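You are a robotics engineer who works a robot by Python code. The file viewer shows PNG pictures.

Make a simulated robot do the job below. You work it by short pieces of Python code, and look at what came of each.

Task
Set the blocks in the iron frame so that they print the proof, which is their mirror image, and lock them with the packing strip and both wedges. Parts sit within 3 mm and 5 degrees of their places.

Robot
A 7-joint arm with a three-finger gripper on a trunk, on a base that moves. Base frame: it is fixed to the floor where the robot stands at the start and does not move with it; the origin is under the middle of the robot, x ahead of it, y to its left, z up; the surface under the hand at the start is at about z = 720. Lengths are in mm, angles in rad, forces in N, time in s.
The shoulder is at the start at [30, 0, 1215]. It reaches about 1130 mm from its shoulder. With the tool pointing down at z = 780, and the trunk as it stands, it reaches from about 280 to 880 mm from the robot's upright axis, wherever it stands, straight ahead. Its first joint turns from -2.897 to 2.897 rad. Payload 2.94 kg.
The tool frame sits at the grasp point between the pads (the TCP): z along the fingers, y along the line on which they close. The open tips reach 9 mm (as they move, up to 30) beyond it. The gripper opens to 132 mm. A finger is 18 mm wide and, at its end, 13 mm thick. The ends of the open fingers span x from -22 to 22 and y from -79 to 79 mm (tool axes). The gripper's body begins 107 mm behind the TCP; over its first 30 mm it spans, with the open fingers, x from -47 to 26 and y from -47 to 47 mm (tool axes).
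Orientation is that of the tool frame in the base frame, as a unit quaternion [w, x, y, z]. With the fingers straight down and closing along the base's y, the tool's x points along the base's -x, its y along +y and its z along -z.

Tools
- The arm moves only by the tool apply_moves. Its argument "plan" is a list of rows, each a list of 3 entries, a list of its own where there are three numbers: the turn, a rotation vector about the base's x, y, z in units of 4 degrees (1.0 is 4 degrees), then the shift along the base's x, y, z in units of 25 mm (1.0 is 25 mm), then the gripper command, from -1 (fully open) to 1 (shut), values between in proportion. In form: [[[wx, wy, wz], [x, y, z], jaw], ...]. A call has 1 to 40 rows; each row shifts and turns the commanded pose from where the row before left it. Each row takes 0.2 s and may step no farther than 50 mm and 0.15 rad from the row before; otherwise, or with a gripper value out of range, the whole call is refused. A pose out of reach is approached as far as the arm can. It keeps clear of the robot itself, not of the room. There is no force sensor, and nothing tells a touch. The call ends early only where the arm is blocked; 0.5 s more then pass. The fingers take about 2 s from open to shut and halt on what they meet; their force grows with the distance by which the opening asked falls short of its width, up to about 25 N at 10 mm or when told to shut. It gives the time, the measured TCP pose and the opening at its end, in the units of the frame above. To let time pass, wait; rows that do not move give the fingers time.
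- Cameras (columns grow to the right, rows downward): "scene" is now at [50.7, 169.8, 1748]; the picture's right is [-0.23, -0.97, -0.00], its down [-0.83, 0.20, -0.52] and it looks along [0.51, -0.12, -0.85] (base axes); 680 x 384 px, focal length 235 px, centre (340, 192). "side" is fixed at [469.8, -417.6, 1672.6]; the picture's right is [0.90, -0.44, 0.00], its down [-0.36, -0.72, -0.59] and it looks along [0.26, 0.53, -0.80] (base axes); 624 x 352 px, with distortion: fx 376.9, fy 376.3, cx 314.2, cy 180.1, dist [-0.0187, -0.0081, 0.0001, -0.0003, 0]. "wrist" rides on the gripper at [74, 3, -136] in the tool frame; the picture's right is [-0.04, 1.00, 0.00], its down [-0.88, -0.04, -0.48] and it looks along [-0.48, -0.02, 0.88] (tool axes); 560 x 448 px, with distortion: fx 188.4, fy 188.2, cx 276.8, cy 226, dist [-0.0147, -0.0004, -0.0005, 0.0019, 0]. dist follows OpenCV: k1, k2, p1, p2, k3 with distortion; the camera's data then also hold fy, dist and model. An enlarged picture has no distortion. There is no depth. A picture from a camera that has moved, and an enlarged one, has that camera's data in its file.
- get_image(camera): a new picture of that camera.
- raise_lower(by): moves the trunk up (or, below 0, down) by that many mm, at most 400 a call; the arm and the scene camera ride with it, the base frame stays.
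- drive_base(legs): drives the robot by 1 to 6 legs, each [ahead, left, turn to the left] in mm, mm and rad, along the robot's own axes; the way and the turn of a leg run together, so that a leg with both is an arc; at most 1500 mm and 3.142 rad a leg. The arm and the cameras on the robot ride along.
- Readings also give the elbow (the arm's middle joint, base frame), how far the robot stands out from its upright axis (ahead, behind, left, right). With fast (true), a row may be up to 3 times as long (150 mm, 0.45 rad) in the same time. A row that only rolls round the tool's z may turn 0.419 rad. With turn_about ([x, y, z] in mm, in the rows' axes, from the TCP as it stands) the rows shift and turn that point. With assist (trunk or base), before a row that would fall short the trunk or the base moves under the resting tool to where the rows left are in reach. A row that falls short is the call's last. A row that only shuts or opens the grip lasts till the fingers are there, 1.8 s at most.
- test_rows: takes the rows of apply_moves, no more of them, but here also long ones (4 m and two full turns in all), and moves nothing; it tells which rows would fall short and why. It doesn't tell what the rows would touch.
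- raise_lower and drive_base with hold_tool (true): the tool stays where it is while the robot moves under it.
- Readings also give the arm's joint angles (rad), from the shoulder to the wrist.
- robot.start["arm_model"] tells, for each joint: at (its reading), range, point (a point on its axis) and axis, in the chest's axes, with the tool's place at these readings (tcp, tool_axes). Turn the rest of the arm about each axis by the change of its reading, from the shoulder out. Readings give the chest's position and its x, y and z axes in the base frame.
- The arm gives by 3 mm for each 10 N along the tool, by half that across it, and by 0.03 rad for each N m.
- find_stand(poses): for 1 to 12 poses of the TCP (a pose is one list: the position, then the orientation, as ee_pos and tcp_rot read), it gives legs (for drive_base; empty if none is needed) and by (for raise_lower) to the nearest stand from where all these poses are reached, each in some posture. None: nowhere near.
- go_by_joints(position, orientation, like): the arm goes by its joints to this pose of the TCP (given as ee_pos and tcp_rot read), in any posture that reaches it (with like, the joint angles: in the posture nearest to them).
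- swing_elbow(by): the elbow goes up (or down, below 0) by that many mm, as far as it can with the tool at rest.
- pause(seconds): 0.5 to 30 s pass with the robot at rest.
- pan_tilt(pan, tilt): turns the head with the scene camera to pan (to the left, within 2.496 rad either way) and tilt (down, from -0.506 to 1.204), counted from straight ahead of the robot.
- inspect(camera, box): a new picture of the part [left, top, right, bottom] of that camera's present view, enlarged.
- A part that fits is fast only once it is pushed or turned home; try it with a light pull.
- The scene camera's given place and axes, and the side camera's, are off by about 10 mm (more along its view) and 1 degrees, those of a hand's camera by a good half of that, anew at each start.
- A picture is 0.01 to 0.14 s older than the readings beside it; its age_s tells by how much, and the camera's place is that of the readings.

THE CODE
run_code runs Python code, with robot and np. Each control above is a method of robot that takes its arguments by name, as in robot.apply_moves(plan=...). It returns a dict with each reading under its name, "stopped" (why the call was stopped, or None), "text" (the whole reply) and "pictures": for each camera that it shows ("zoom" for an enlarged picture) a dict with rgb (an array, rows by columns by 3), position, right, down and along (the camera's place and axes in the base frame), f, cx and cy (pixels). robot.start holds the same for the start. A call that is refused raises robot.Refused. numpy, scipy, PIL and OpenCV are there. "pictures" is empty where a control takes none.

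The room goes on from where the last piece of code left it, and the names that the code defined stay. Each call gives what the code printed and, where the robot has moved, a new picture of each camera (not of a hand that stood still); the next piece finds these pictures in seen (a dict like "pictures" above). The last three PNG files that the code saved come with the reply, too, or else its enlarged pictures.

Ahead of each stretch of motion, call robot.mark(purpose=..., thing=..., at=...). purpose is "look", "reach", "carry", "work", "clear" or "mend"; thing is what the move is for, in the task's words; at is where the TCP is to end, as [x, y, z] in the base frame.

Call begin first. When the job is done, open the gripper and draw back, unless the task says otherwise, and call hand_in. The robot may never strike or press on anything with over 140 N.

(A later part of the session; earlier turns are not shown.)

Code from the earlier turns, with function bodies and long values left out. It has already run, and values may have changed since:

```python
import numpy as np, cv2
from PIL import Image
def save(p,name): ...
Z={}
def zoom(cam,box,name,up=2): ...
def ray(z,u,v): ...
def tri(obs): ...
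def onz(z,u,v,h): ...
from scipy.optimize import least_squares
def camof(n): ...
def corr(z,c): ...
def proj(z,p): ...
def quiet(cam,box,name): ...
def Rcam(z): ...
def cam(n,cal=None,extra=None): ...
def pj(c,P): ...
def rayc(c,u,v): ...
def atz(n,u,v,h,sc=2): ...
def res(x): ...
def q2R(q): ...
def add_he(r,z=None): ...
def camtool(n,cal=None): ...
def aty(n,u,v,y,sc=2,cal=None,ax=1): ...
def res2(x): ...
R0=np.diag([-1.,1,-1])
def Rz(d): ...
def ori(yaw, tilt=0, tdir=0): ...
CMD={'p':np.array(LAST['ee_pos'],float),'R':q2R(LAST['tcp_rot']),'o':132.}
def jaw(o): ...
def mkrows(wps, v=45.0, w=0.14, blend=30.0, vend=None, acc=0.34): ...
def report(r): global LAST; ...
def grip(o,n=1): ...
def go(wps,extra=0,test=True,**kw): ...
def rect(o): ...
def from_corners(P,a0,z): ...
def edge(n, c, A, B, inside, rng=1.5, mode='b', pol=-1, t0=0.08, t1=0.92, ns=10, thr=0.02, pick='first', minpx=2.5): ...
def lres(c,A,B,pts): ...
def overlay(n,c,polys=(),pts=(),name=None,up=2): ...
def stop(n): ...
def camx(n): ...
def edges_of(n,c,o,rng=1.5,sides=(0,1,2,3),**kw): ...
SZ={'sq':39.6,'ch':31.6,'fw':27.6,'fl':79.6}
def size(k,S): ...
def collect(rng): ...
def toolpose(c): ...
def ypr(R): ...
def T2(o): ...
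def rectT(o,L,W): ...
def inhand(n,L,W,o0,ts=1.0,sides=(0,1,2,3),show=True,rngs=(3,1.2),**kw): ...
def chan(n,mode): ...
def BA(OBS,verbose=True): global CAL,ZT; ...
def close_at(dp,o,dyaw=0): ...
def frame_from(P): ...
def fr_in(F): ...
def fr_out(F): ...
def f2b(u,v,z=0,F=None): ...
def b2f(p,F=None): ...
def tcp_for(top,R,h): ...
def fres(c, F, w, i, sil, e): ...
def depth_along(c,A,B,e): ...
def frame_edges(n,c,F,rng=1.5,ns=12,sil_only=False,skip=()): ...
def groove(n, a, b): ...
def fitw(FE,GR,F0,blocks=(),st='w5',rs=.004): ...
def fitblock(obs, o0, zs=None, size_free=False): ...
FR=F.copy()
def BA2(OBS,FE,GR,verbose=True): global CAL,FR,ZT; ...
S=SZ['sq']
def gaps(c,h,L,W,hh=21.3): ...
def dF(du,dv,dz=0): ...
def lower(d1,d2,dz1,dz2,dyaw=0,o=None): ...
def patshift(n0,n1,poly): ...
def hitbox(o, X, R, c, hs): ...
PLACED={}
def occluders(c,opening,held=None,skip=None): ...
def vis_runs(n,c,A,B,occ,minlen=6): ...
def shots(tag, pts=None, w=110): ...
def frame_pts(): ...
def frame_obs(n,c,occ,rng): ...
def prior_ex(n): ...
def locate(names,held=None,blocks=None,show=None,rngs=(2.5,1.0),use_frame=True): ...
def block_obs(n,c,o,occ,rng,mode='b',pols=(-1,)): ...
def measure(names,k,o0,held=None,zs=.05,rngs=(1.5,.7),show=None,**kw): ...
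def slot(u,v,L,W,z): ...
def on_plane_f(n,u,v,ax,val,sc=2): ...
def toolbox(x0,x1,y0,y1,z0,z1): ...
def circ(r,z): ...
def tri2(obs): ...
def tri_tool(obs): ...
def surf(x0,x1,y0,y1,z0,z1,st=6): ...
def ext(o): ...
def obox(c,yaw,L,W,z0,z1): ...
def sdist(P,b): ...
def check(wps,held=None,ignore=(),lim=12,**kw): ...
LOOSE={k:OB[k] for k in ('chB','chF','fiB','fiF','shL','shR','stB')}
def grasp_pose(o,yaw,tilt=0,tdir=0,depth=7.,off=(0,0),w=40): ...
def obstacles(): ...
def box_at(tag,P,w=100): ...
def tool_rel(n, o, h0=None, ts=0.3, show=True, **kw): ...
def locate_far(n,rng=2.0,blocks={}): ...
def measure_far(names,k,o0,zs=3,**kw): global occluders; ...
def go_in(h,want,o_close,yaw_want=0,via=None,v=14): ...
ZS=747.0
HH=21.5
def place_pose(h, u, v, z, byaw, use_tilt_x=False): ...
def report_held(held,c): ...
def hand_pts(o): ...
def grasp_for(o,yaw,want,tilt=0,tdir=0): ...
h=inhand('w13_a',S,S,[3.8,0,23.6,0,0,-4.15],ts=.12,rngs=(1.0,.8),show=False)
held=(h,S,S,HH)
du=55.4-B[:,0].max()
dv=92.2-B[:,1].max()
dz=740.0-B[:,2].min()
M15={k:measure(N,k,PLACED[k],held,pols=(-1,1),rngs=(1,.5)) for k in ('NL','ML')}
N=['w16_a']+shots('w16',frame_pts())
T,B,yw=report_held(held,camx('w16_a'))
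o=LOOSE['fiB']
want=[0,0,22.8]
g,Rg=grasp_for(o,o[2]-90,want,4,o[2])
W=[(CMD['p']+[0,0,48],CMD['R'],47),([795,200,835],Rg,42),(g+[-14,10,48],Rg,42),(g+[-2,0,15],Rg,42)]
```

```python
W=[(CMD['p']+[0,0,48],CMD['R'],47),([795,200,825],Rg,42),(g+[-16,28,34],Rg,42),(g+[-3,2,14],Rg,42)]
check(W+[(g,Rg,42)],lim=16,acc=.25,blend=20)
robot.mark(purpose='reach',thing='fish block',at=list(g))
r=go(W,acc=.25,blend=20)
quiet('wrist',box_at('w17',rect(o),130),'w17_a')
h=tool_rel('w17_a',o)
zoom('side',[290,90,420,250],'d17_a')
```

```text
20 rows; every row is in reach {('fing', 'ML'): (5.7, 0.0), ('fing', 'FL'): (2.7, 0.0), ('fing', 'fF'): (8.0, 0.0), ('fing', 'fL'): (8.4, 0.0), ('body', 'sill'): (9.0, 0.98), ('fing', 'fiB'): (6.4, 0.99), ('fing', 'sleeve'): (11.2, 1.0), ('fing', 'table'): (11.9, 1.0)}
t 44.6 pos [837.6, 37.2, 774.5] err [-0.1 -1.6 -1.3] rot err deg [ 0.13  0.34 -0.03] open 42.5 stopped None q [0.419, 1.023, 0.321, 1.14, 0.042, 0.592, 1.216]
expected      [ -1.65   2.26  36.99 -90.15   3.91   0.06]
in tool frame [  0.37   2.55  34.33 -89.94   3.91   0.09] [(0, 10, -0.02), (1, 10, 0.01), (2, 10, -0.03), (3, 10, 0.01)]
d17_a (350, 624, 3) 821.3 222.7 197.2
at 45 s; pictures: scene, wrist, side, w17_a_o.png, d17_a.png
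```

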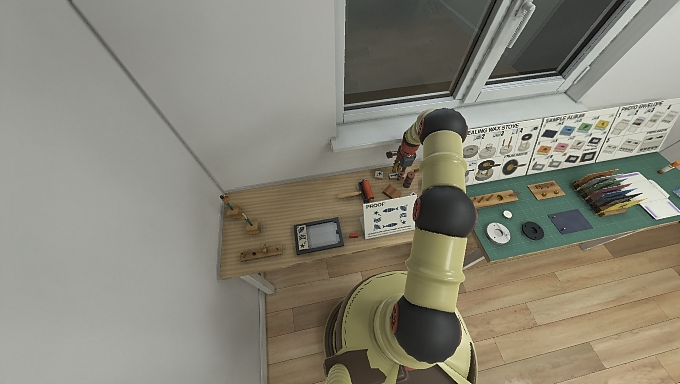

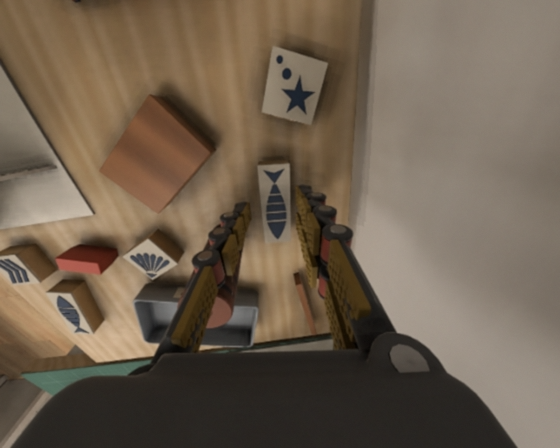

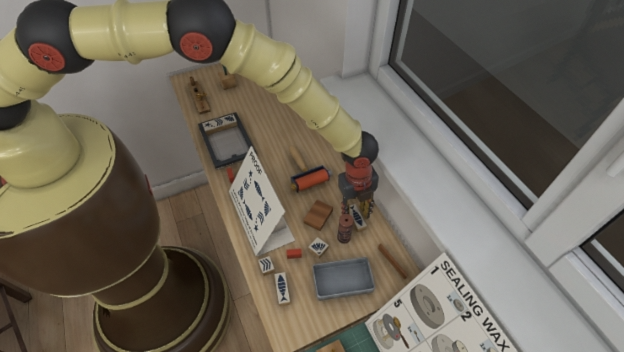

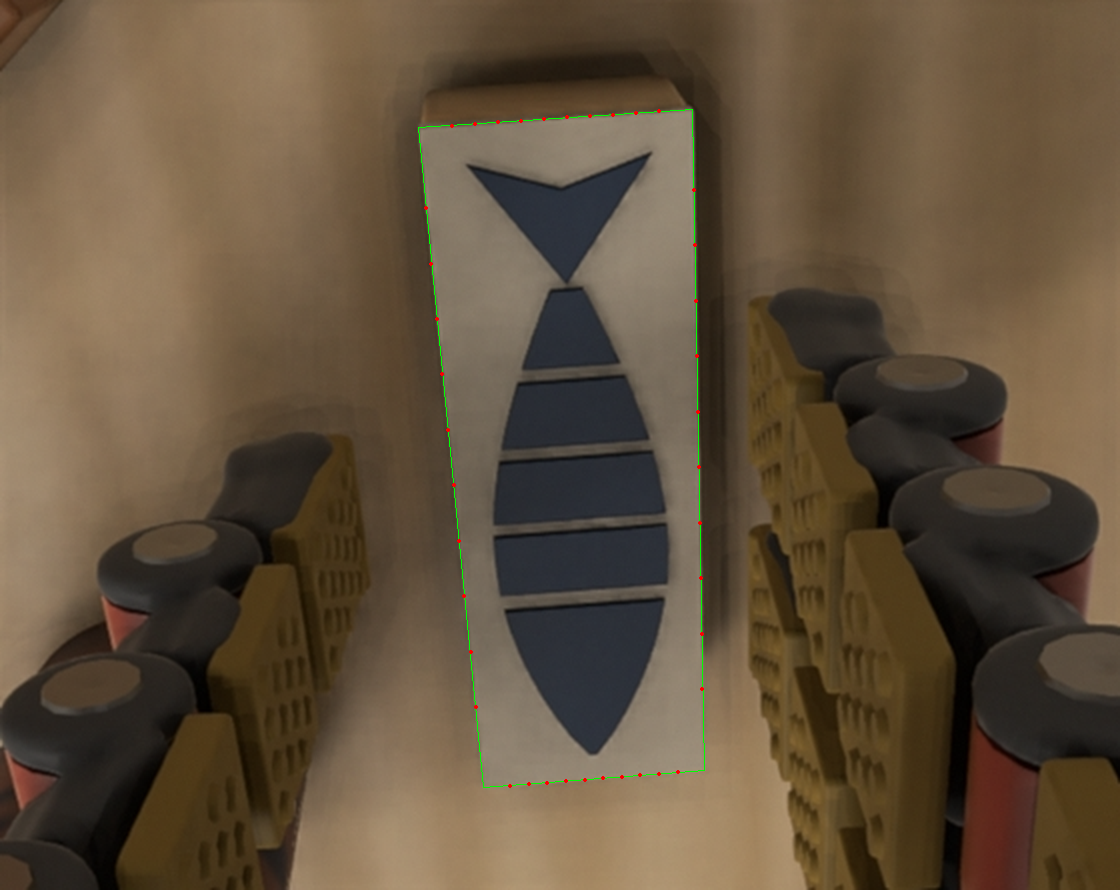

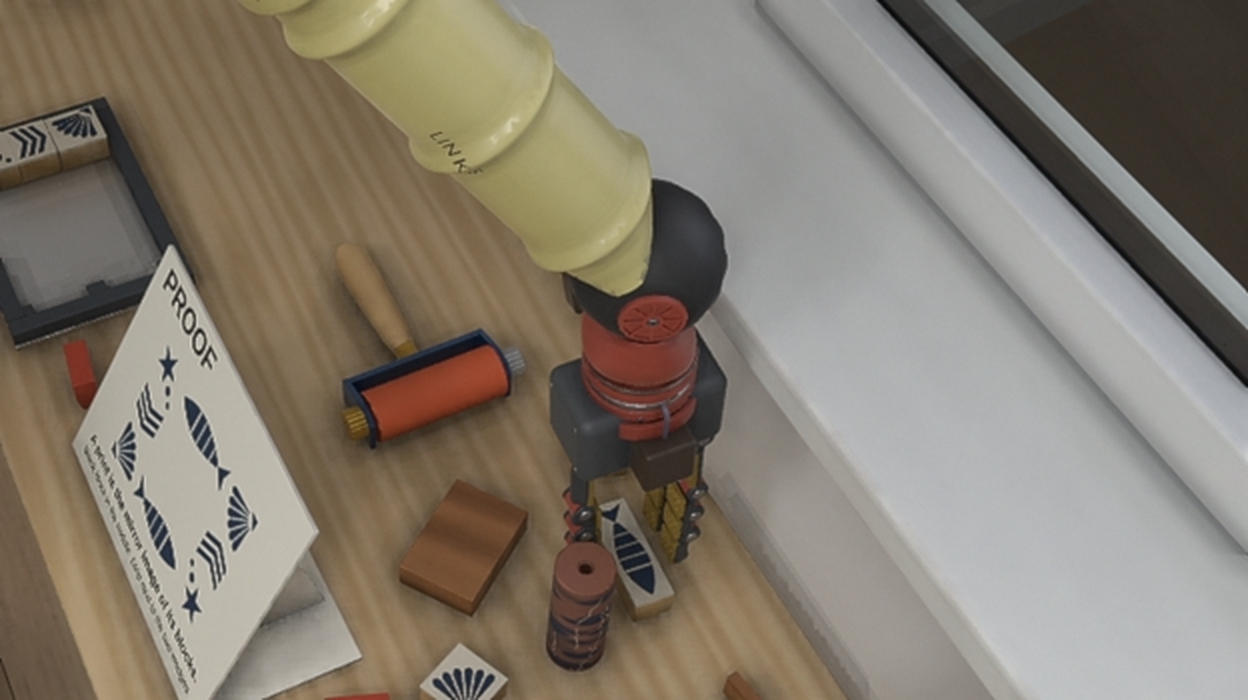

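```python
def locate_blocks(names,blocks): return locate(names,None,blocks,use_frame=False)
quiet('wrist',[85,85,245,213],'w17_b');quiet('wrist',[255,255,349,330+10],'w17_c');quiet('wrist',[45,215,185,327],'w17_d');quiet('wrist',[245,40,355,128],'w17_e');quiet('wrist',[45,230,139,305],'w17_f')
locate_blocks(['w17_a','w17_d','w17_e'],{k:LOOSE[k] for k in('fiB','stB','shR','fiF')})
quiet('scene',[280,205,393,269],'s17_a');quiet('side',[175,100,279,159],'d17_b')
h[3]+=90
r=go_in(h,[0,-.3,22.3],21)
quiet('wrist',[210,150,340,254],'w18_a')
FLn,FWn=SZ['fl'],SZ['fw']
h=inhand('w18_a',FLn,FWn,[0,0,22.8,0,2,0],ts=3,rngs=(1.5,.8))
for n in ('w17_b','w17_f'): Image.fromarray(Z[n]['rgb']).resize((1120,890),Image.LANCZOS).save(n+'.png')
```

```text
tool-cmd [-0.76 -1.4  -0.49] rot deg [0.13 0.18 0.07] sd [0.08 0.17 0.06]
   [] [] [('a', 'b0', -0.0), ('a', 'b1', -0.1), ('a', 'b2', -0.1), ('a', 'b3', -0.2), ('d', 'b0', -0.2), ('d', 'b1', -0.2), ('d', 'b2', -0.2), ('d', 'b3', -0.1), ('d', 'b0', -0.1), ('d', 'b2', 0.1), ('d', 'b3', -0.1), ('e', 'b0', -0.4), ('e', 'b1', 0.0), ('e', 'b2', -0.3), ('e', 'b3', -0.0)]
t 47.0 pos [841.5, 38.6, 762.1] err [ 0.1 -0.2 -1.9] rot err deg [ 0.06  0.43 -0.05] open 28.2 stopped None q [0.417, 1.051, 0.316, 1.115, 0.04, 0.595, 1.218]
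in tool frame [-1.14  0.3  21.99  0.05  3.6  -0.2 ] [(0, 10, 0.01), (1, 10, -0.05), (2, 10, 0.02), (3, 10, -0.05)]
at 47 s; pictures: scene, wrist, side, w18_a_o.png, w17_b.png, w17_f.png
```

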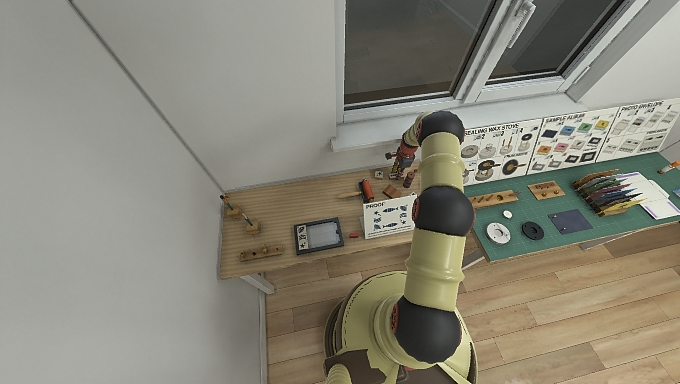

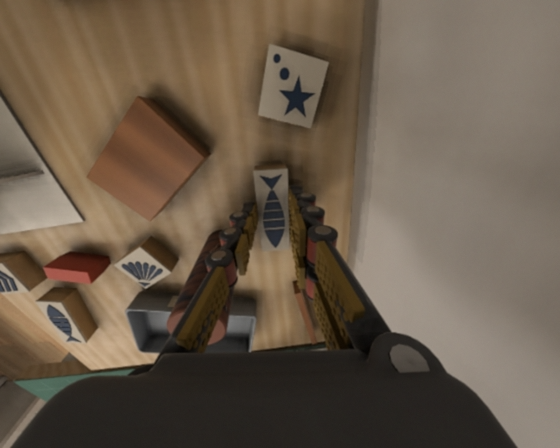

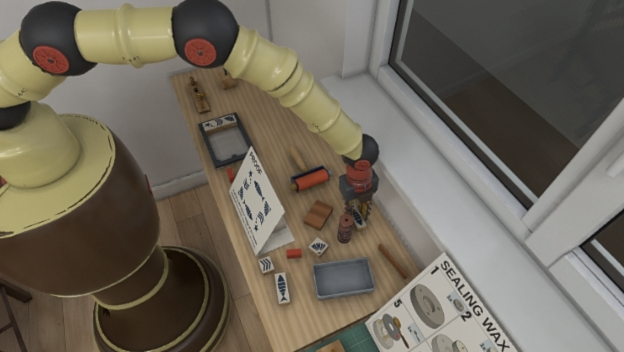

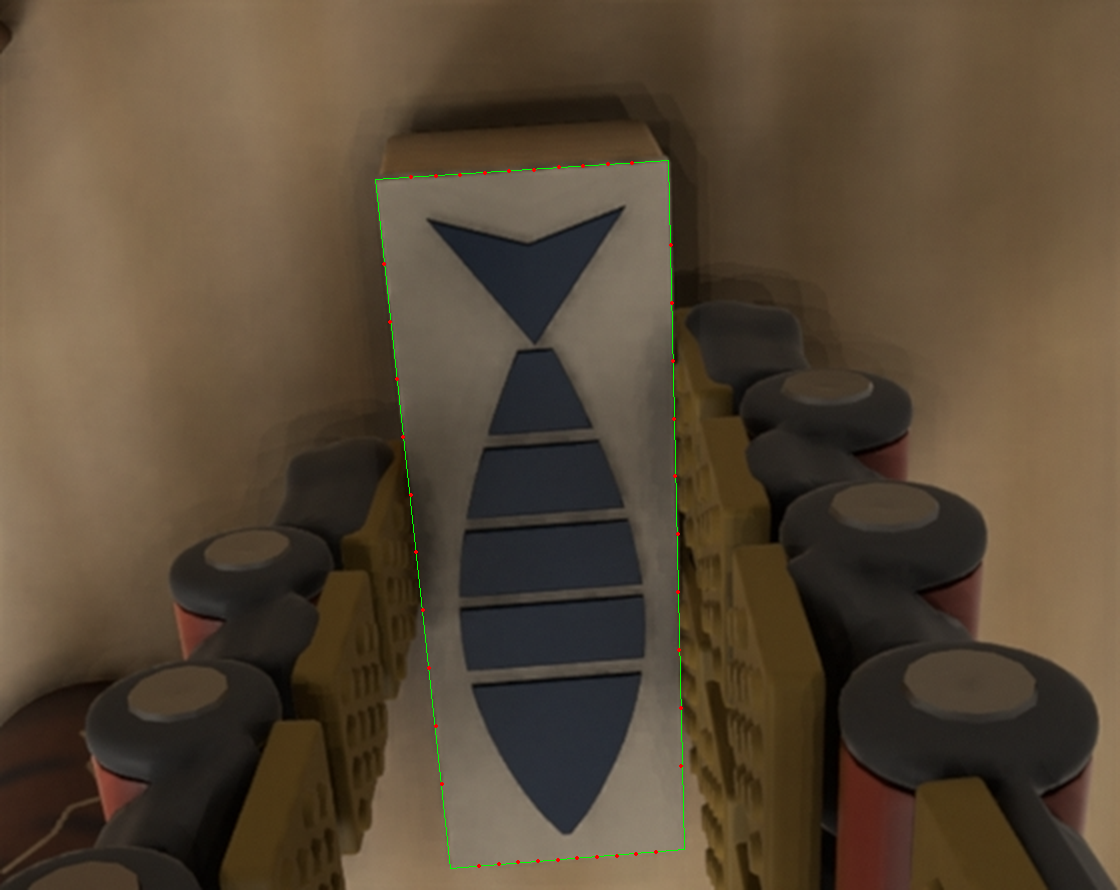

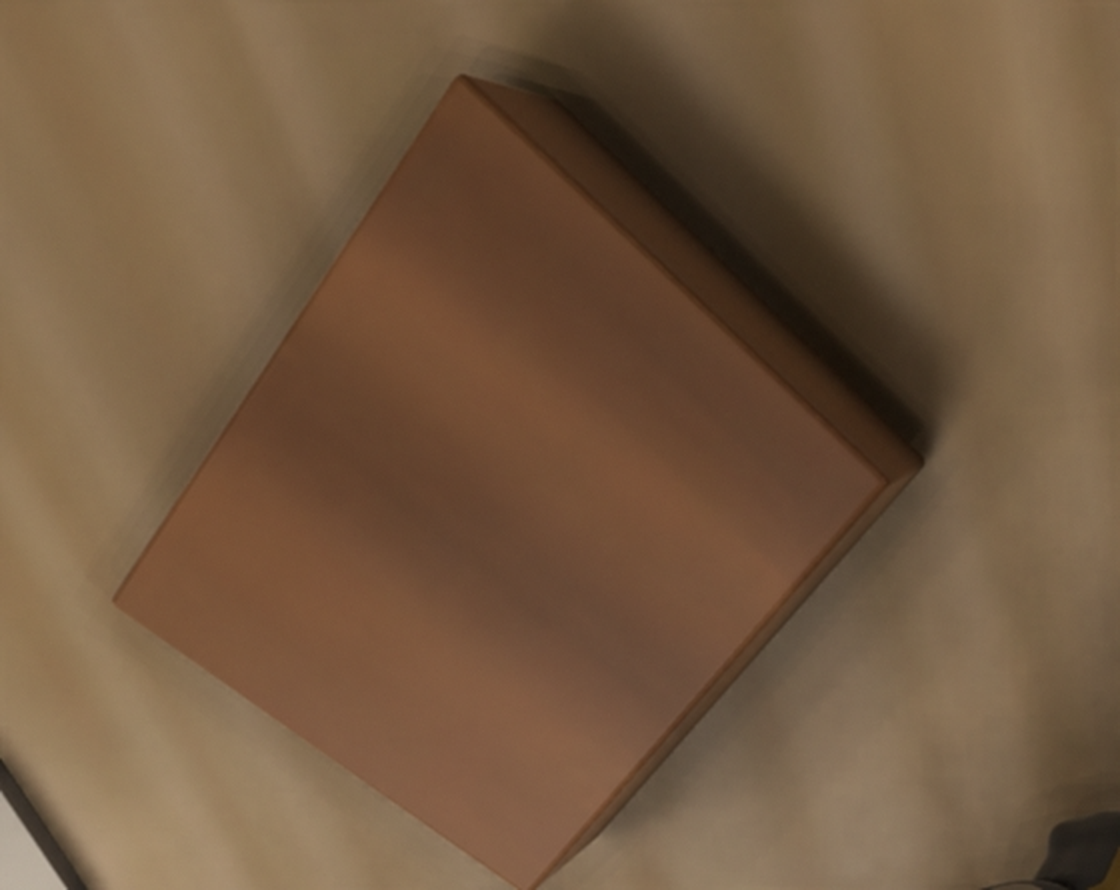

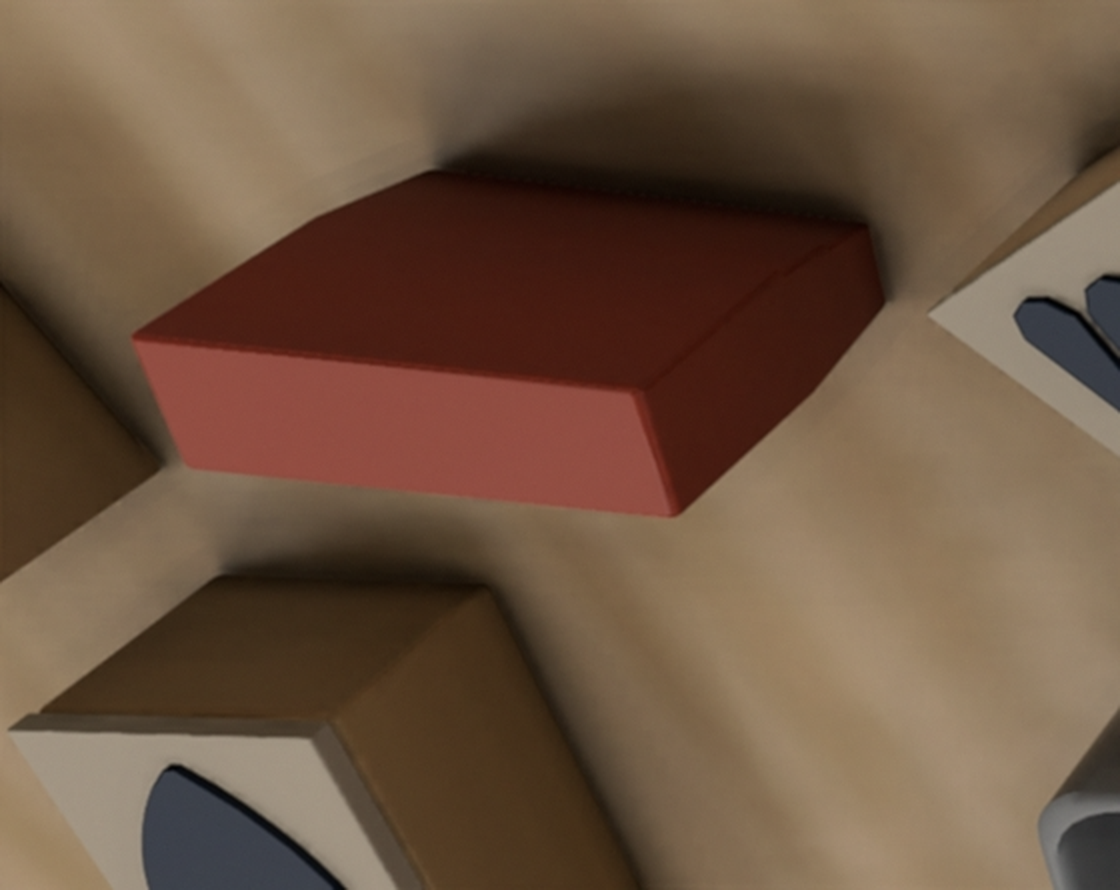

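```python
for k,o_ in (('NL',slot(-36.0,72.3,S,S,ZS)),('ML',slot(-.4,72.5,SZ['ch'],S,ZS)),('FL',slot(35.3,72.2,S,S,ZS))): PLACED[k]=o_
locate_far('s17_a');locate_far('d17_b')
for k in ('NL','ML','FL'): PLACED[k]=measure_far(['s17_a','d17_b'],k,PLACED[k],zs=.02,rngs=(1.2,1.0))
fiB=LOOSE.pop('fiB');held=(h,FLn,FWn,HH)
hm=h.copy();hm[4]=2;hm[5]=0
hov,Rt=place_pose(hm,40.5,10,772,-90,True)
W=[(CMD['p']+[-4,2,14],CMD['R'],21),(CMD['p']+[-22,30,40],CMD['R'],21),([795,200,832],CMD['R'],21),(hov+[10,-10,35],Rt,21),(hov,Rt,21)]
check(W,held,lim=14,acc=.2,blend=25)
```

```text
s17_a [-0.2694 -0.0184 -2.7128 -0.0002 -0.0011 -0.    ] [('i2', -0.11), ('o0', -0.13), ('o1', 0.07), ('o3', 2.05)]
d17_b [-0.2347 -0.1524  0.1129  0.0001  0.0002 -0.0006] [('i2', -0.05), ('o0', -0.02), ('o3', 0.0)]
NL [569.76 575.73  -1.67  39.52  39.52 747.01] u -56.66..-16.91 v 51.95..91.70 yaw -0.34 [('a', 0, 11, 0.3), ('a', 1, 11, -0.3), ('a', 2, 11, 0.3), ('a', 3, 11, 0.2), ('b', 0, 11, 0.3), ('b', 1, 11, 0.1), ('b', 2, 11, 0.2), ('b', 3, 11, -0.5)]
ML [605.88 575.16  -1.65  31.57  39.52 747.01] u -16.56..15.24 v 52.25..91.94 yaw -0.32 [('a', 0, 11, 0.6), ('a', 1, 9, -0.3), ('a', 2, 11, 0.4), ('a', 3, 9, 0.1), ('b', 0, 11, 0.5), ('b', 1, 9, -0.1), ('b', 2, 11, 0.7), ('b', 3, 9, -0.5)]
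FL [642.21 573.63  -0.95  39.52  39.52 747.01] u 15.80..55.58 v 51.52..91.30 yaw 0.38 [('a', 0, 11, 0.3), ('a', 1, 11, -0.3), ('a', 2, 11, -0.0), ('a', 3, 11, 0.1), ('b', 0, 11, -0.0), ('b', 1, 11, -0.0), ('b', 2, 11, 0.2), ('b', 3, 11, -0.5)]
17 rows; every row is in reach {('fing', 'sleeve'): (13.8, 0.0), ('body', 'sill'): (8.5, 0.01), ('held', 'table'): (6.8, 0.0), ('held', 'sleeve'): (9.7, 0.07), ('held', 'FL'): (3.7, 1.0), ('held', 'ML'): (12.0, 1.0), ('held', 'fF'): (11.8, 1.0)}
at 47 s; pictures: scene, wrist, side
```

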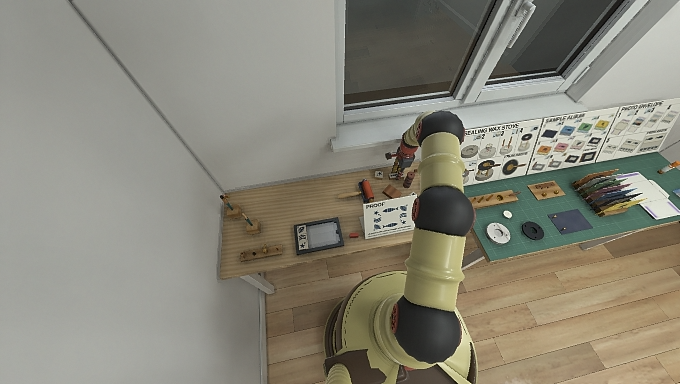

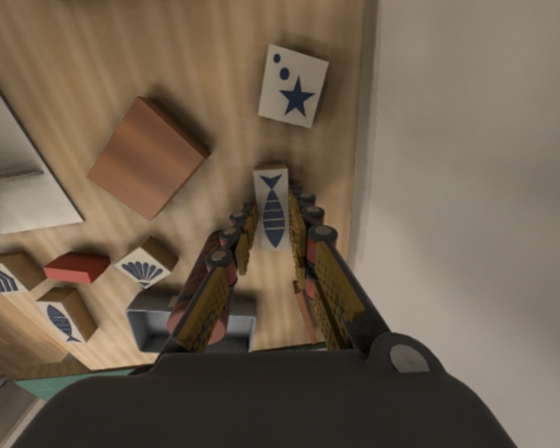

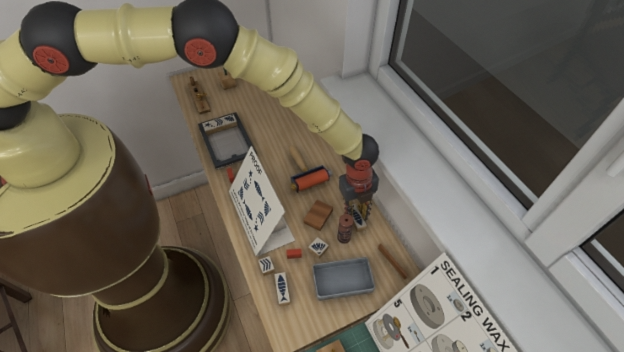

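```python
W=[(CMD['p']+[-4,3,14],CMD['R'],21),(CMD['p']+[-20,42,42],CMD['R'],21),([795,200,832],CMD['R'],21),(hov+[10,-10,35],Rt,21),(hov,Rt,21)]
check(W,held,lim=14,acc=.2,blend=25)
robot.mark(purpose='carry',thing='fish block',at=list(hov-[0,0,25]))
r=go(W,acc=.2,blend=25)
quiet('wrist',[210,150,340,254],'w19_a');d=patshift('w18_a','w19_a',rectT(h,FLn-3,FWn-2))
h2=inhand('w19_a',FLn,FWn,h,ts=3,rngs=(1.,.6))
```

```text
17 rows; every row is in reach {('body', 'sill'): (8.5, 0.01), ('held', 'table'): (6.7, 0.0), ('held', 'FL'): (3.7, 1.0), ('held', 'ML'): (12.0, 1.0), ('held', 'fF'): (11.8, 1.0)}
t 51.4 pos [644.1, 512.0, 792.7] err [-0.9 -0.7  0.5] rot err deg [0.02 0.38 0.15] open 28.2 stopped None q [-0.377, 0.586, 0.607, 1.684, -0.049, 0.232, 2.016]
pattern shift px [[0.0, -0.0], [-0.1, -0.1], [0.0, -0.4], [0.1, -0.4]] 0.975
in tool frame [-1.09  0.33 22.    0.07  5.47  0.82] [(0, 8, -0.0), (3, 9, -0.01)]
at 51 s; pictures: scene, wrist, side, w19_a_o.png
```

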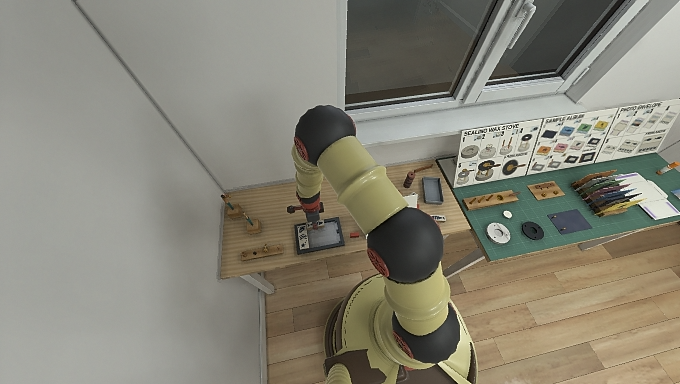

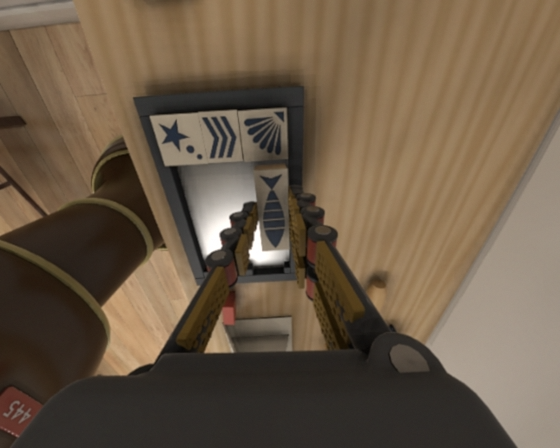

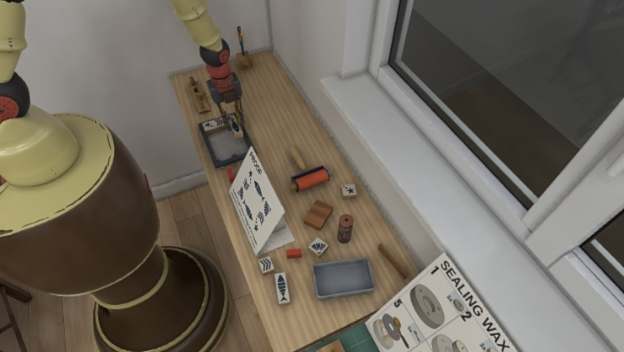

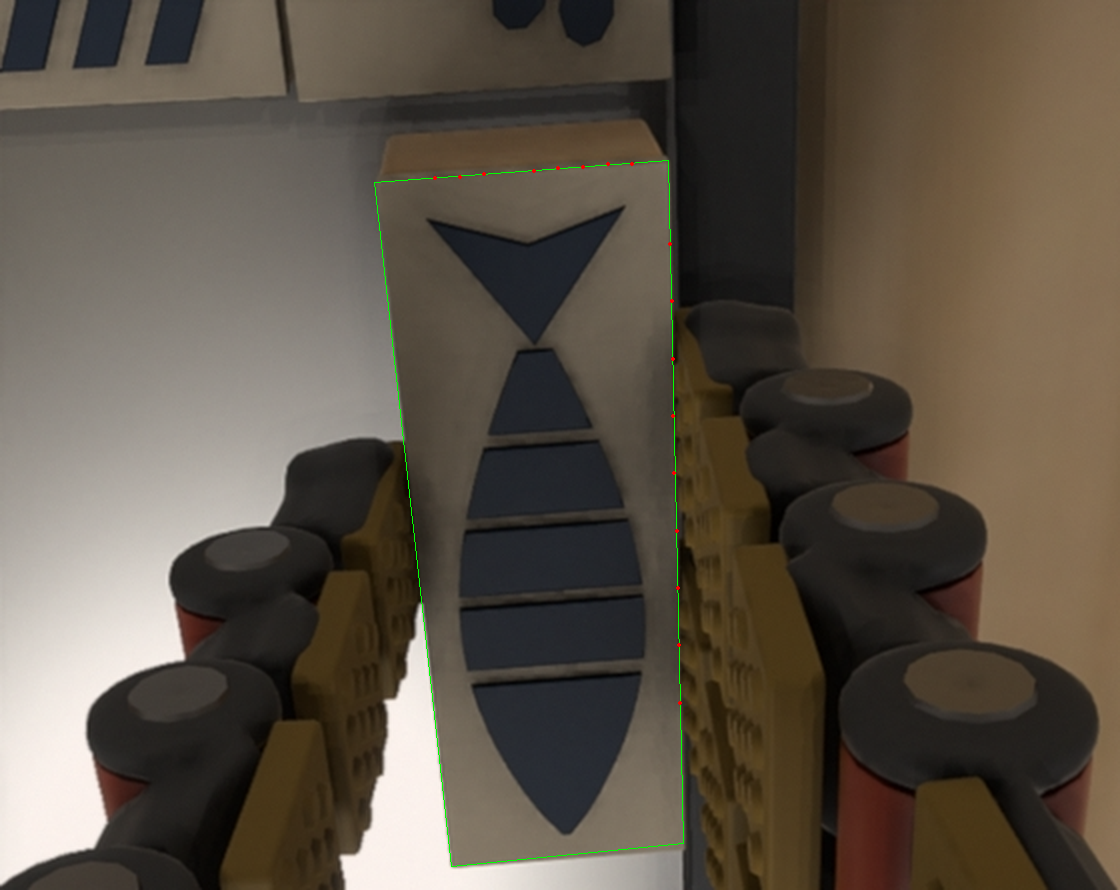

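```python
N=['w19_a']+shots('w19',frame_pts())
p,R=locate(N,held)
for k in ('NL','ML','FL'): M15[k]=measure(N,k,PLACED[k],held,zs=.02,pols=(-1,1),rngs=(1,.5))
T,B,yw=report_held(held,camx('w19_a'))
overlay('w19_a',camx('w19_a'),[rect(M15['FL']),fr_in(FR),fr_out(FR),np.array([f2b(*q) for q in B])])
```

```text
tool-cmd [-1.14 -0.44  0.89] rot deg [-0.    0.27  0.24] sd [0.38 0.25 0.18]
   [('a', 'o0', 7, 0.1), ('1', 'o1', 14, 0.0), ('2', 'o0', 12, -0.2), ('3', 'o2', 12, -0.1), ('3', 'o3', 13, 0.2), ('4', 'o2', 14, 0.0), ('5', 'o0', 4, 0.2), ('6', 'o2', 14, -0.0)] [('2', 'g3', 1.1), ('3', 'g3', 2.0)] []
NL [570.02 576.08  -1.62  39.52  39.52 747.01] u -56.39..-16.67 v 52.33..92.04 yaw -0.29 [('2', 0, 7, -0.1), ('3', 0, 11, -0.0), ('3', 2, 11, 0.9), ('3', 3, 11, -0.2)]
ML [605.98 575.61  -1.57  31.57  39.52 747.  ] u -16.44..15.30 v 52.72..92.37 yaw -0.24 [('a', 1, 8, -0.4), ('2', 0, 11, 0.9), ('2', 1, 9, -0.2), ('2', 2, 7, -0.0), ('2', 3, 8, -0.2), ('3', 2, 11, -0.1), ('3', 3, 4, -0.3)]
FL [642.19 574.13  -0.79  39.52  39.52 747.  ] u 15.72..55.60 v 51.96..91.85 yaw 0.54 [('a', 1, 11, -0.2), ('a', 2, 4, -0.2), ('2', 0, 7, -0.2), ('2', 1, 9, 0.4), ('2', 2, 11, -0.2), ('2', 3, 11, -0.0)]
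held bottom u 25.15..53.02 v -30.93..48.65 z 749.00..750.19 | top u 25.85..53.72 v -30.85..48.73 z 771.09 | yaw 0.24 centre [ 39.08   8.86 749.6 ]
  tips [[53.7, 32.2, 763.6], [53.9, -11.8, 763.6], [25.6, 19.0, 762.8], [25.7, 1.0, 762.8]]
at 51 s; pictures: w19_a_o.png
```

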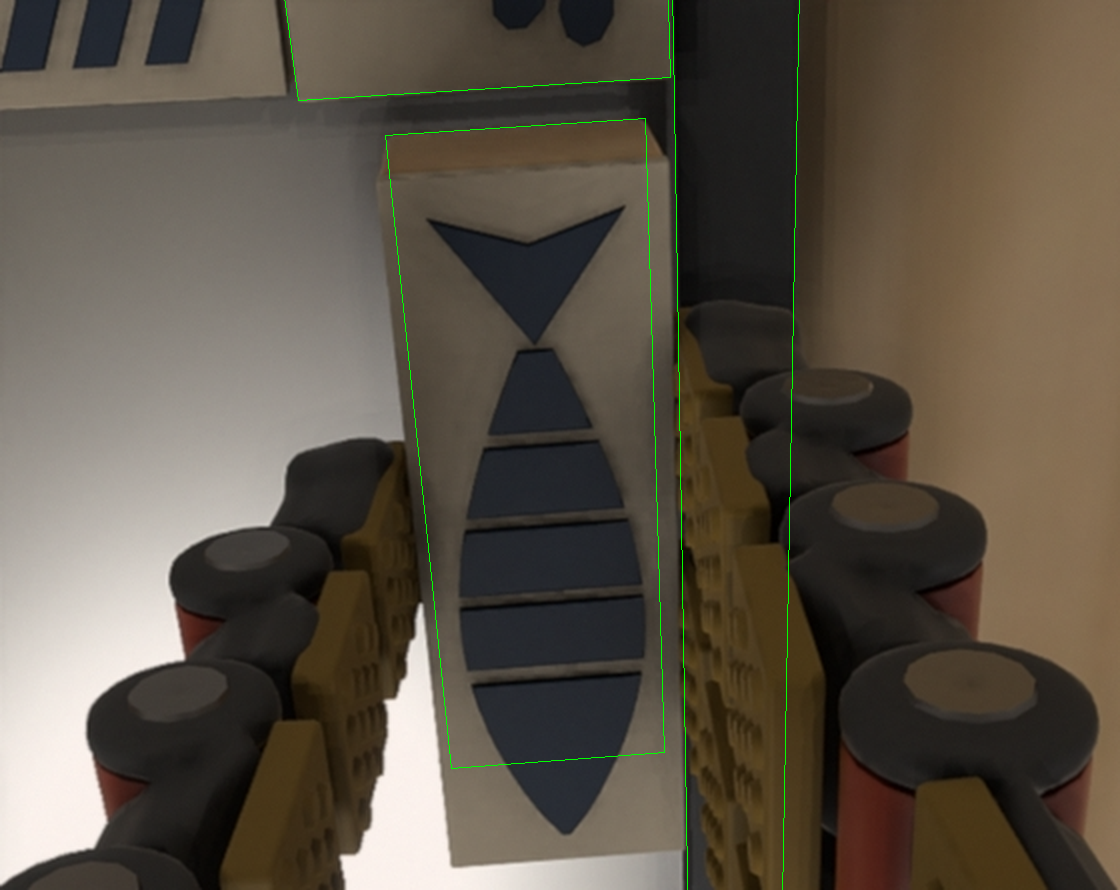

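```python
for k in ('NL','ML','FL'): PLACED[k]=M15[k]
def put_wps(held,est,pts,byaw):
    hh,L,W,H=held;p,R=est;dp=p-CMD['p'];dR=R@CMD['R'].T;out=[]
    for u,v,zb in pts:
        Rd=Rz(FR[2]+byaw)@R0@T2(hh).T;pd=f2b(u,v,zb+H)-Rd@np.array(hh[:3])
        out.append((pd-dp,dR.T@Rd,CMD['o']))
    return out
W=put_wps(held,(p,R),[(40.6,10.0,744),(40.8,10.3,734),(42.3,12.2,726.0)],-90)
r=go(W,v=5,w=.02,blend=3,acc=.5)
quiet('wrist',[210,150,340,254],'w20_a');d=patshift('w18_a','w20_a',rectT(h,FLn-3,FWn-2))
N=['w20_a']+shots('w20',frame_pts())
p,R=locate(N,held,blocks={'NL':PLACED['NL']})
for k in ('ML','FL'): M15[k]=measure(N,k,PLACED[k],held,zs=.02,pols=(-1,1),rngs=(1,.5))
T,B,yw=report_held(held,camx('w20_a'))
overlay('w20_a',camx('w20_a'),[fr_in(FR),fr_out(FR)])
```

```text
t 53.1 pos [646.1, 516.1, 768.6] err [-0.8  0.3  0.1] rot err deg [ 0.01  0.47 -0.18] open 28.2 stopped None q [-0.387, 0.621, 0.639, 1.651, -0.134, 0.169, 2.121]
pattern shift px [[-0.1, -0.1], [-0.1, -0.1], [0.0, -0.4], [0.0, -0.4]] 0.978
tool-cmd [-1.07 -0.05  0.62] rot deg [ 0.01  0.3  -0.01] sd [0.14 0.12 0.07]
   [('a', 'o0', 6, 0.2), ('1', 'o1', 14, 0.0), ('2', 'o0', 13, -0.1), ('3', 'o2', 14, 0.1), ('4', 'o2', 14, 0.0), ('6', 'o2', 14, 0.0)] [('2', 'g3', 1.2), ('3', 'g3', 2.2)] [('3', 'b0', -0.0), ('3', 'b1', -0.2), ('3', 'b2', 1.0), ('3', 'b3', -0.3)]
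ML [605.78 575.64  -1.66  31.57  39.52 747.  ] u -16.67..15.13 v 52.72..92.42 yaw -0.34 [('a', 0, 4, -0.1), ('a', 1, 5, -0.4), ('2', 0, 11, 0.0), ('2', 3, 5, -0.3), ('3', 2, 11, 0.9), ('3', 3, 4, -0.2)]
FL [642.29 574.61  -1.04  39.52  39.52 747.01] u 15.89..55.61 v 52.53..92.25 yaw 0.29 [('a', 0, 4, -0.4), ('a', 1, 4, -0.3), ('a', 2, 4, -0.4), ('2', 0, 11, -0.4), ('2', 2, 11, -0.4), ('2', 3, 11, -0.2)]
held bottom u 28.38..56.29 v -27.19..52.40 z 725.72..725.75 | top u 28.39..56.29 v -27.20..52.39 z 747.23 | yaw -0.26 centre [ 42.33  12.6  725.73]
  tips [[56.7, 35.7, 740.3], [56.5, -8.3, 740.1], [28.5, 22.8, 738.5], [28.4, 4.8, 738.4]]
at 53 s; pictures: scene, wrist, side, w20_a_o.png
```

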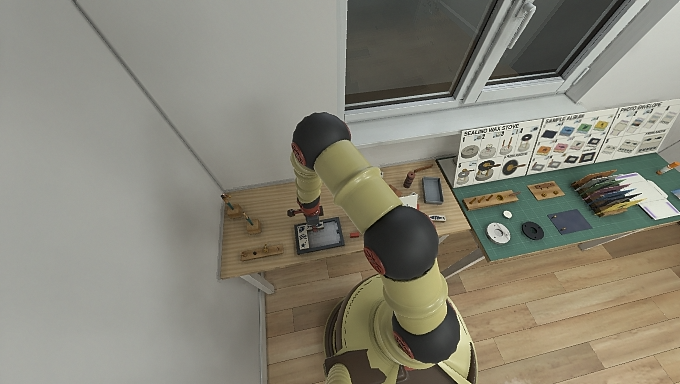

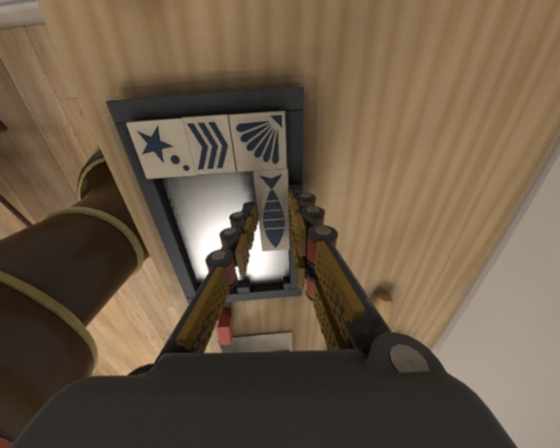

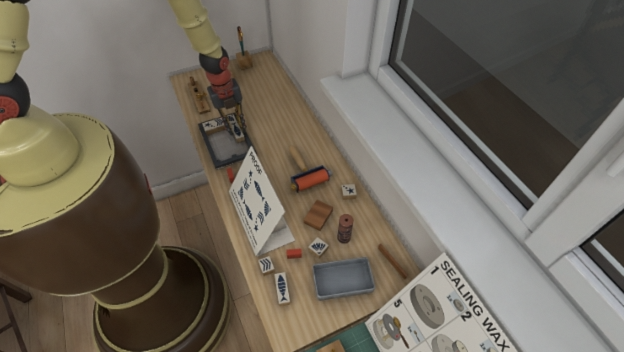

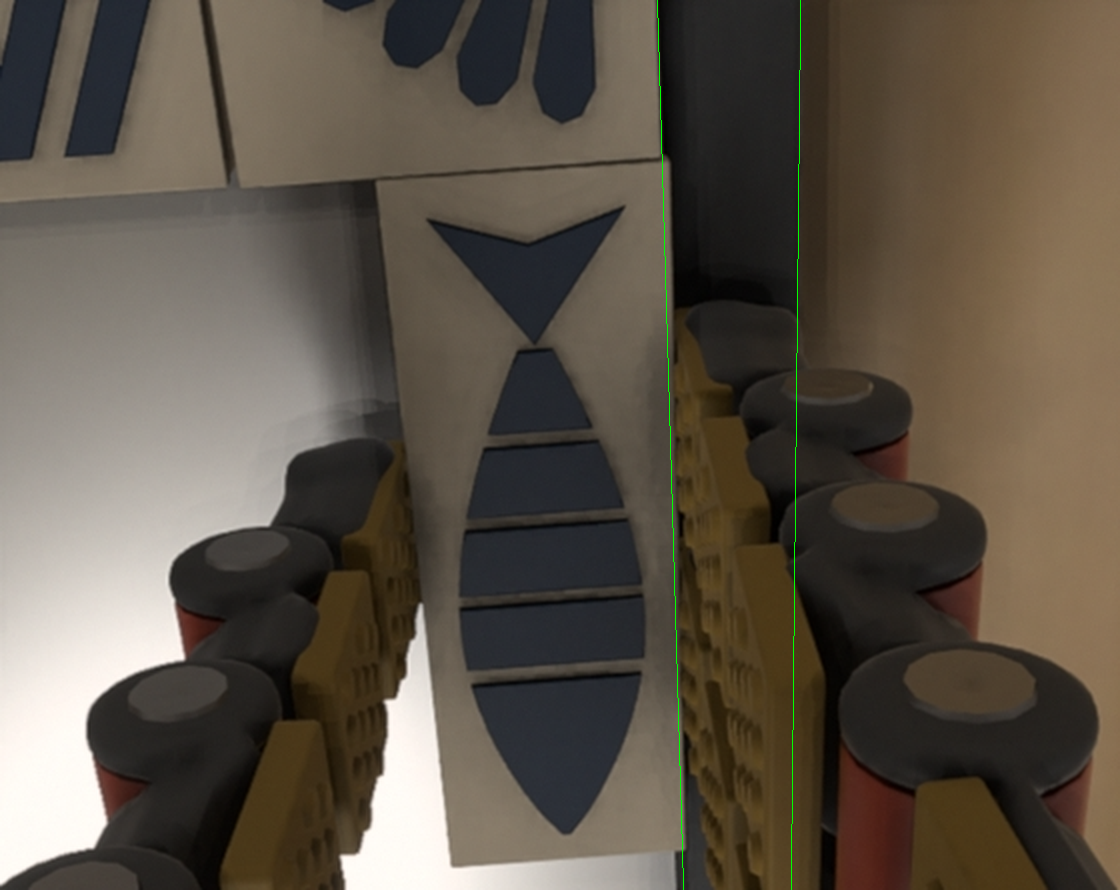

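```python
robot.mark(purpose='clear',thing='fish block',at=list(CMD['p']))
r=grip(36)
for k in ('ML','FL'): PLACED[k]=M15[k]
PLACED['FM']=slot(42.35,12.6,FWn,FLn,ZS)
for zt in (739.0,739.5,740):
    print(zt,from_corners([atz('w17_b',u,v,zt) for u,v in [(462,72),(889,483),(528,893),(111,600)]],34,zt).round(2),from_corners([atz('d_mid',u,v,zt) for u,v in [(419,107),(603,193),(460,423),(270,333)]],34,zt).round(2))
print(tri2([('w17_b',889,483),('w1_b',732,548),('d_mid',603,193),('s_back',792,319)]),tri2([('w17_b',462,72),('w1_b',908,446),('d_mid',419,107),('s_back',680,413)]))
o=LOOSE['bl']=from_corners([atz('w17_b',u,v,739.5) for u,v in [(462,72),(889,483),(528,893),(111,600)]],34,739.5);o[3:5]=79.47,55.5
want=[0,0,23.2]
g,Rg=grasp_for(o,o[2],want);print(g)
W=[(CMD['p']+[0,0,48],CMD['R'],36),([755,330,828],ori(-25),60),(g+[3,15,58],Rg,70),(g+[0,0,20],Rg,70)]
check(W+[(g,Rg,70)],lim=16,acc=.25,blend=25)
```

```text
t 53.9 pos [645.7, 516.4, 768.7] err [-1.2  0.6  0.2] rot err deg [ 0.09  0.39 -0.18] open 36.4 stopped None q [-0.387, 0.621, 0.639, 1.651, -0.126, 0.169, 2.112]
739.0 [748.82  95.02  33.98  79.1   55.34 739.  ] [748.74  95.37  34.49  78.93  54.91 739.  ]
739.5 [749.1   95.06  33.98  78.86  55.18 739.5 ] [748.59  95.09  34.49  78.89  54.88 739.5 ]
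740 [749.38  95.1   33.98  78.63  55.01 740.  ] [748.44  94.82  34.49  78.85  54.85 740.  ]
[796.33784025  94.47379627 739.81488577] [765.56266561 139.77768466 739.64064988]
[749.59671239  94.45792301 760.9       ]
21 rows; every row is in reach {('fing', 'FM'): (3.2, 0.0), ('fing', 'fF'): (8.6, 0.0), ('fing', 'bl'): (7.2, 1.0), ('fing', 'table'): (15.5, 1.0)}
at 54 s; pictures: scene, wrist, side
```

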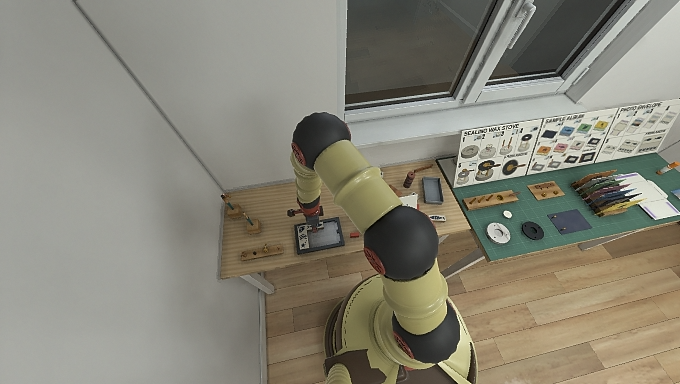

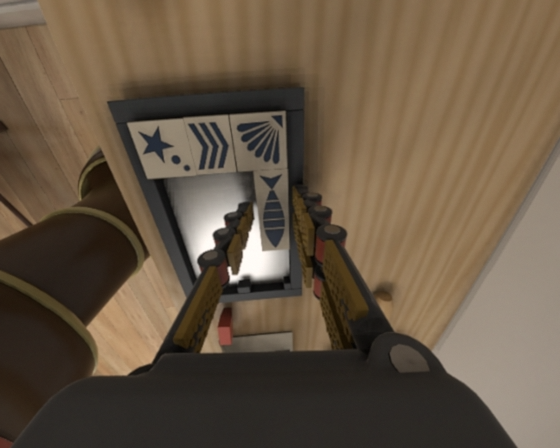

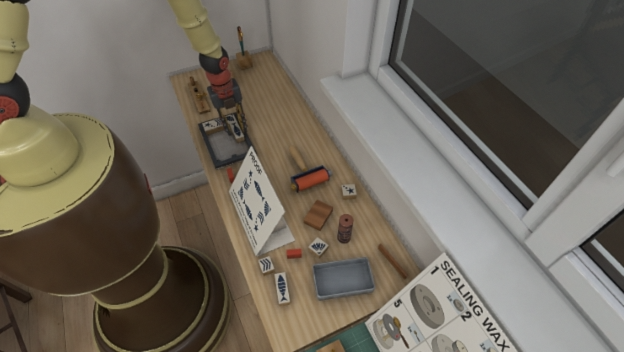

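```python
robot.mark(purpose='reach',thing='blank block',at=list(g))
r=go(W,acc=.25,blend=25)
quiet('wrist',box_at('w21',rect(o),140),'w21_a')
quiet('wrist',[20,120,220,280],'w21_b');quiet('wrist',[300,230,440,342],'w21_c')
BLK=dict(mode='r',pick='max',thr=.01)
h=tool_rel('w21_a',o,**BLK)
```

```text
t 59.1 pos [750.0, 94.0, 780.9] err [ 0.4 -0.5 -0. ] rot err deg [-0.03  0.11 -0.01] open 69.1 stopped None q [0.384, 0.808, 0.482, 1.367, -0.002, 0.482, -0.976]
expected      [-0.08 -0.01 43.2  -0.15  0.01 -0.11]
in tool frame [ 3.06  1.44 40.22 -0.2  -0.03 -4.86] [(0, 7, 0.24), (1, 10, -0.79), (2, 10, 0.2), (3, 10, -0.65)]
at 59 s; pictures: scene, wrist, side, w21_a_o.png
```

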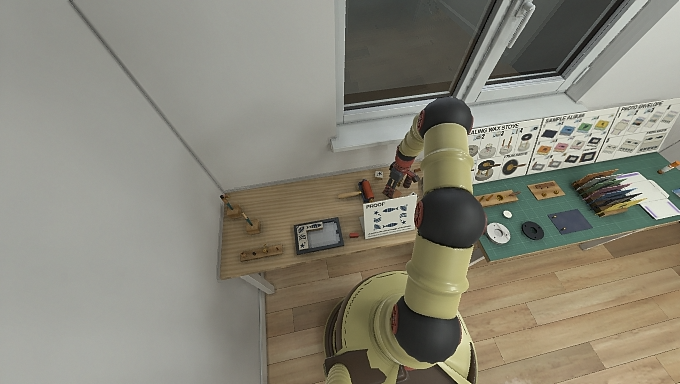

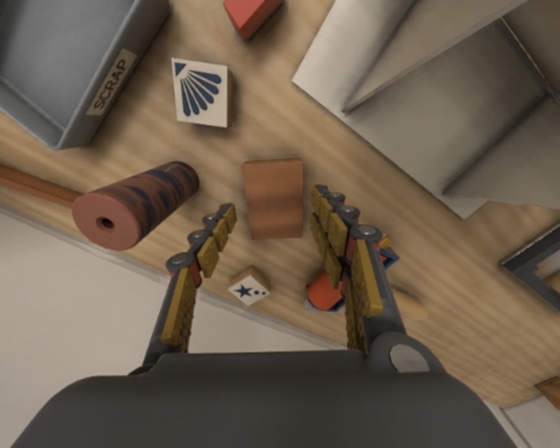

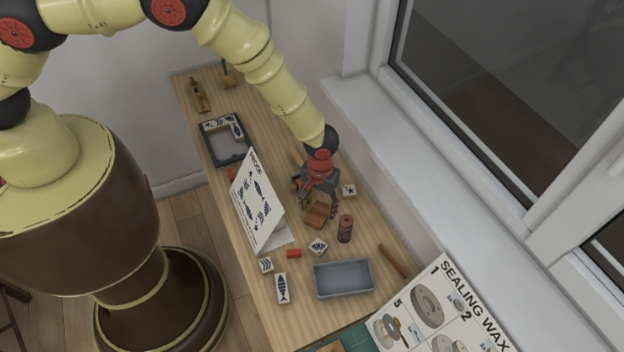

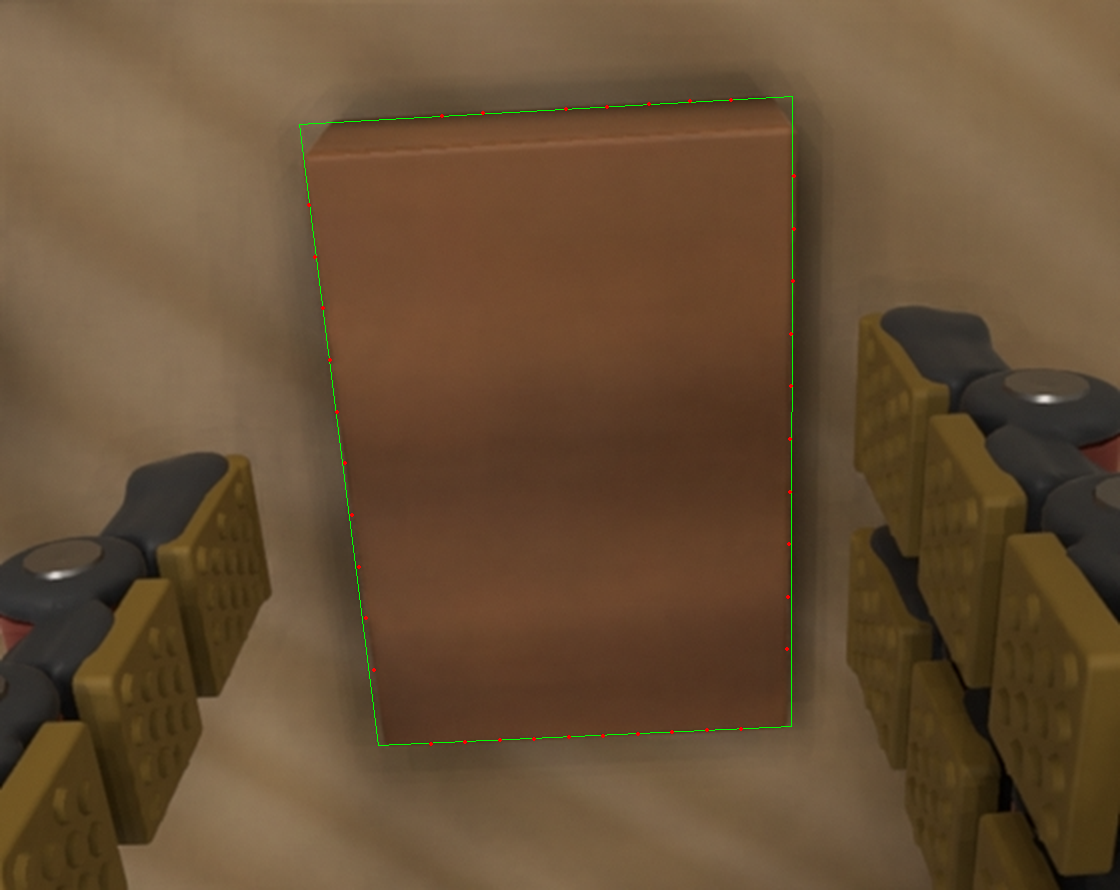

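```python
def inhand2(n,L,W,H,o0,ts=.1,show=True,rngs=(3,1.2),sides=(0,1,2,3),t=(.08,.92),zs=10,**kw):
    c=camtool(n);o=np.array(o0,float);o0=o.copy()
    def segs(x):
        P=rectT(x,L,W);Q=P+T2(x)@[0,0,H-.3];return {i:((Q[0],Q[1]) if i==0 else (P[i],P[(i+1)%4])) for i in sides}
    for rng in rngs:
        sg=segs(o);ce=np.array(o[:3]);E=[(i,e) for i in sg for e in [edge(n,c,sg[i][0],sg[i][1],ce,rng,t0=t[0],t1=t[1],**kw)] if len(e)]
        def f(x):
            sg=segs(x);return np.concatenate([lres(c,sg[i][0],sg[i][1],e)/.6 for i,e in E]+[(x[4:]-o0[4:])/ts,(x[:2]-o0[:2])/10,[(x[2]-o0[2])/zs]])
        o=least_squares(f,o,loss='soft_l1').x
    sg=segs(o);print('in tool frame',o.round(2),[(i,len(e),round(float(lres(c,sg[i][0],sg[i][1],e).mean()),2)) for i,e in E])
    if show: overlay(n,c,[rectT(o,L,W),rectT(o,L,W)+T2(o)@[0,0,H]],[e for i,e in E])
    return o
BW=55.5;HB=20.
h=inhand2('w21_a',FLn,BW,HB,[0,1.4,43,0,0,-.1],**BLK)
locate_blocks(['w21_b'],{'shR':LOOSE['shR']}) if False else None
```

```text
in tool frame [ 0.03  1.42 41.71 -0.14  0.02 -0.09] [(0, 8, -0.08), (1, 10, 0.07), (2, 10, -0.06), (3, 10, 0.07)]
at 59 s; pictures: w21_a_o.png
```

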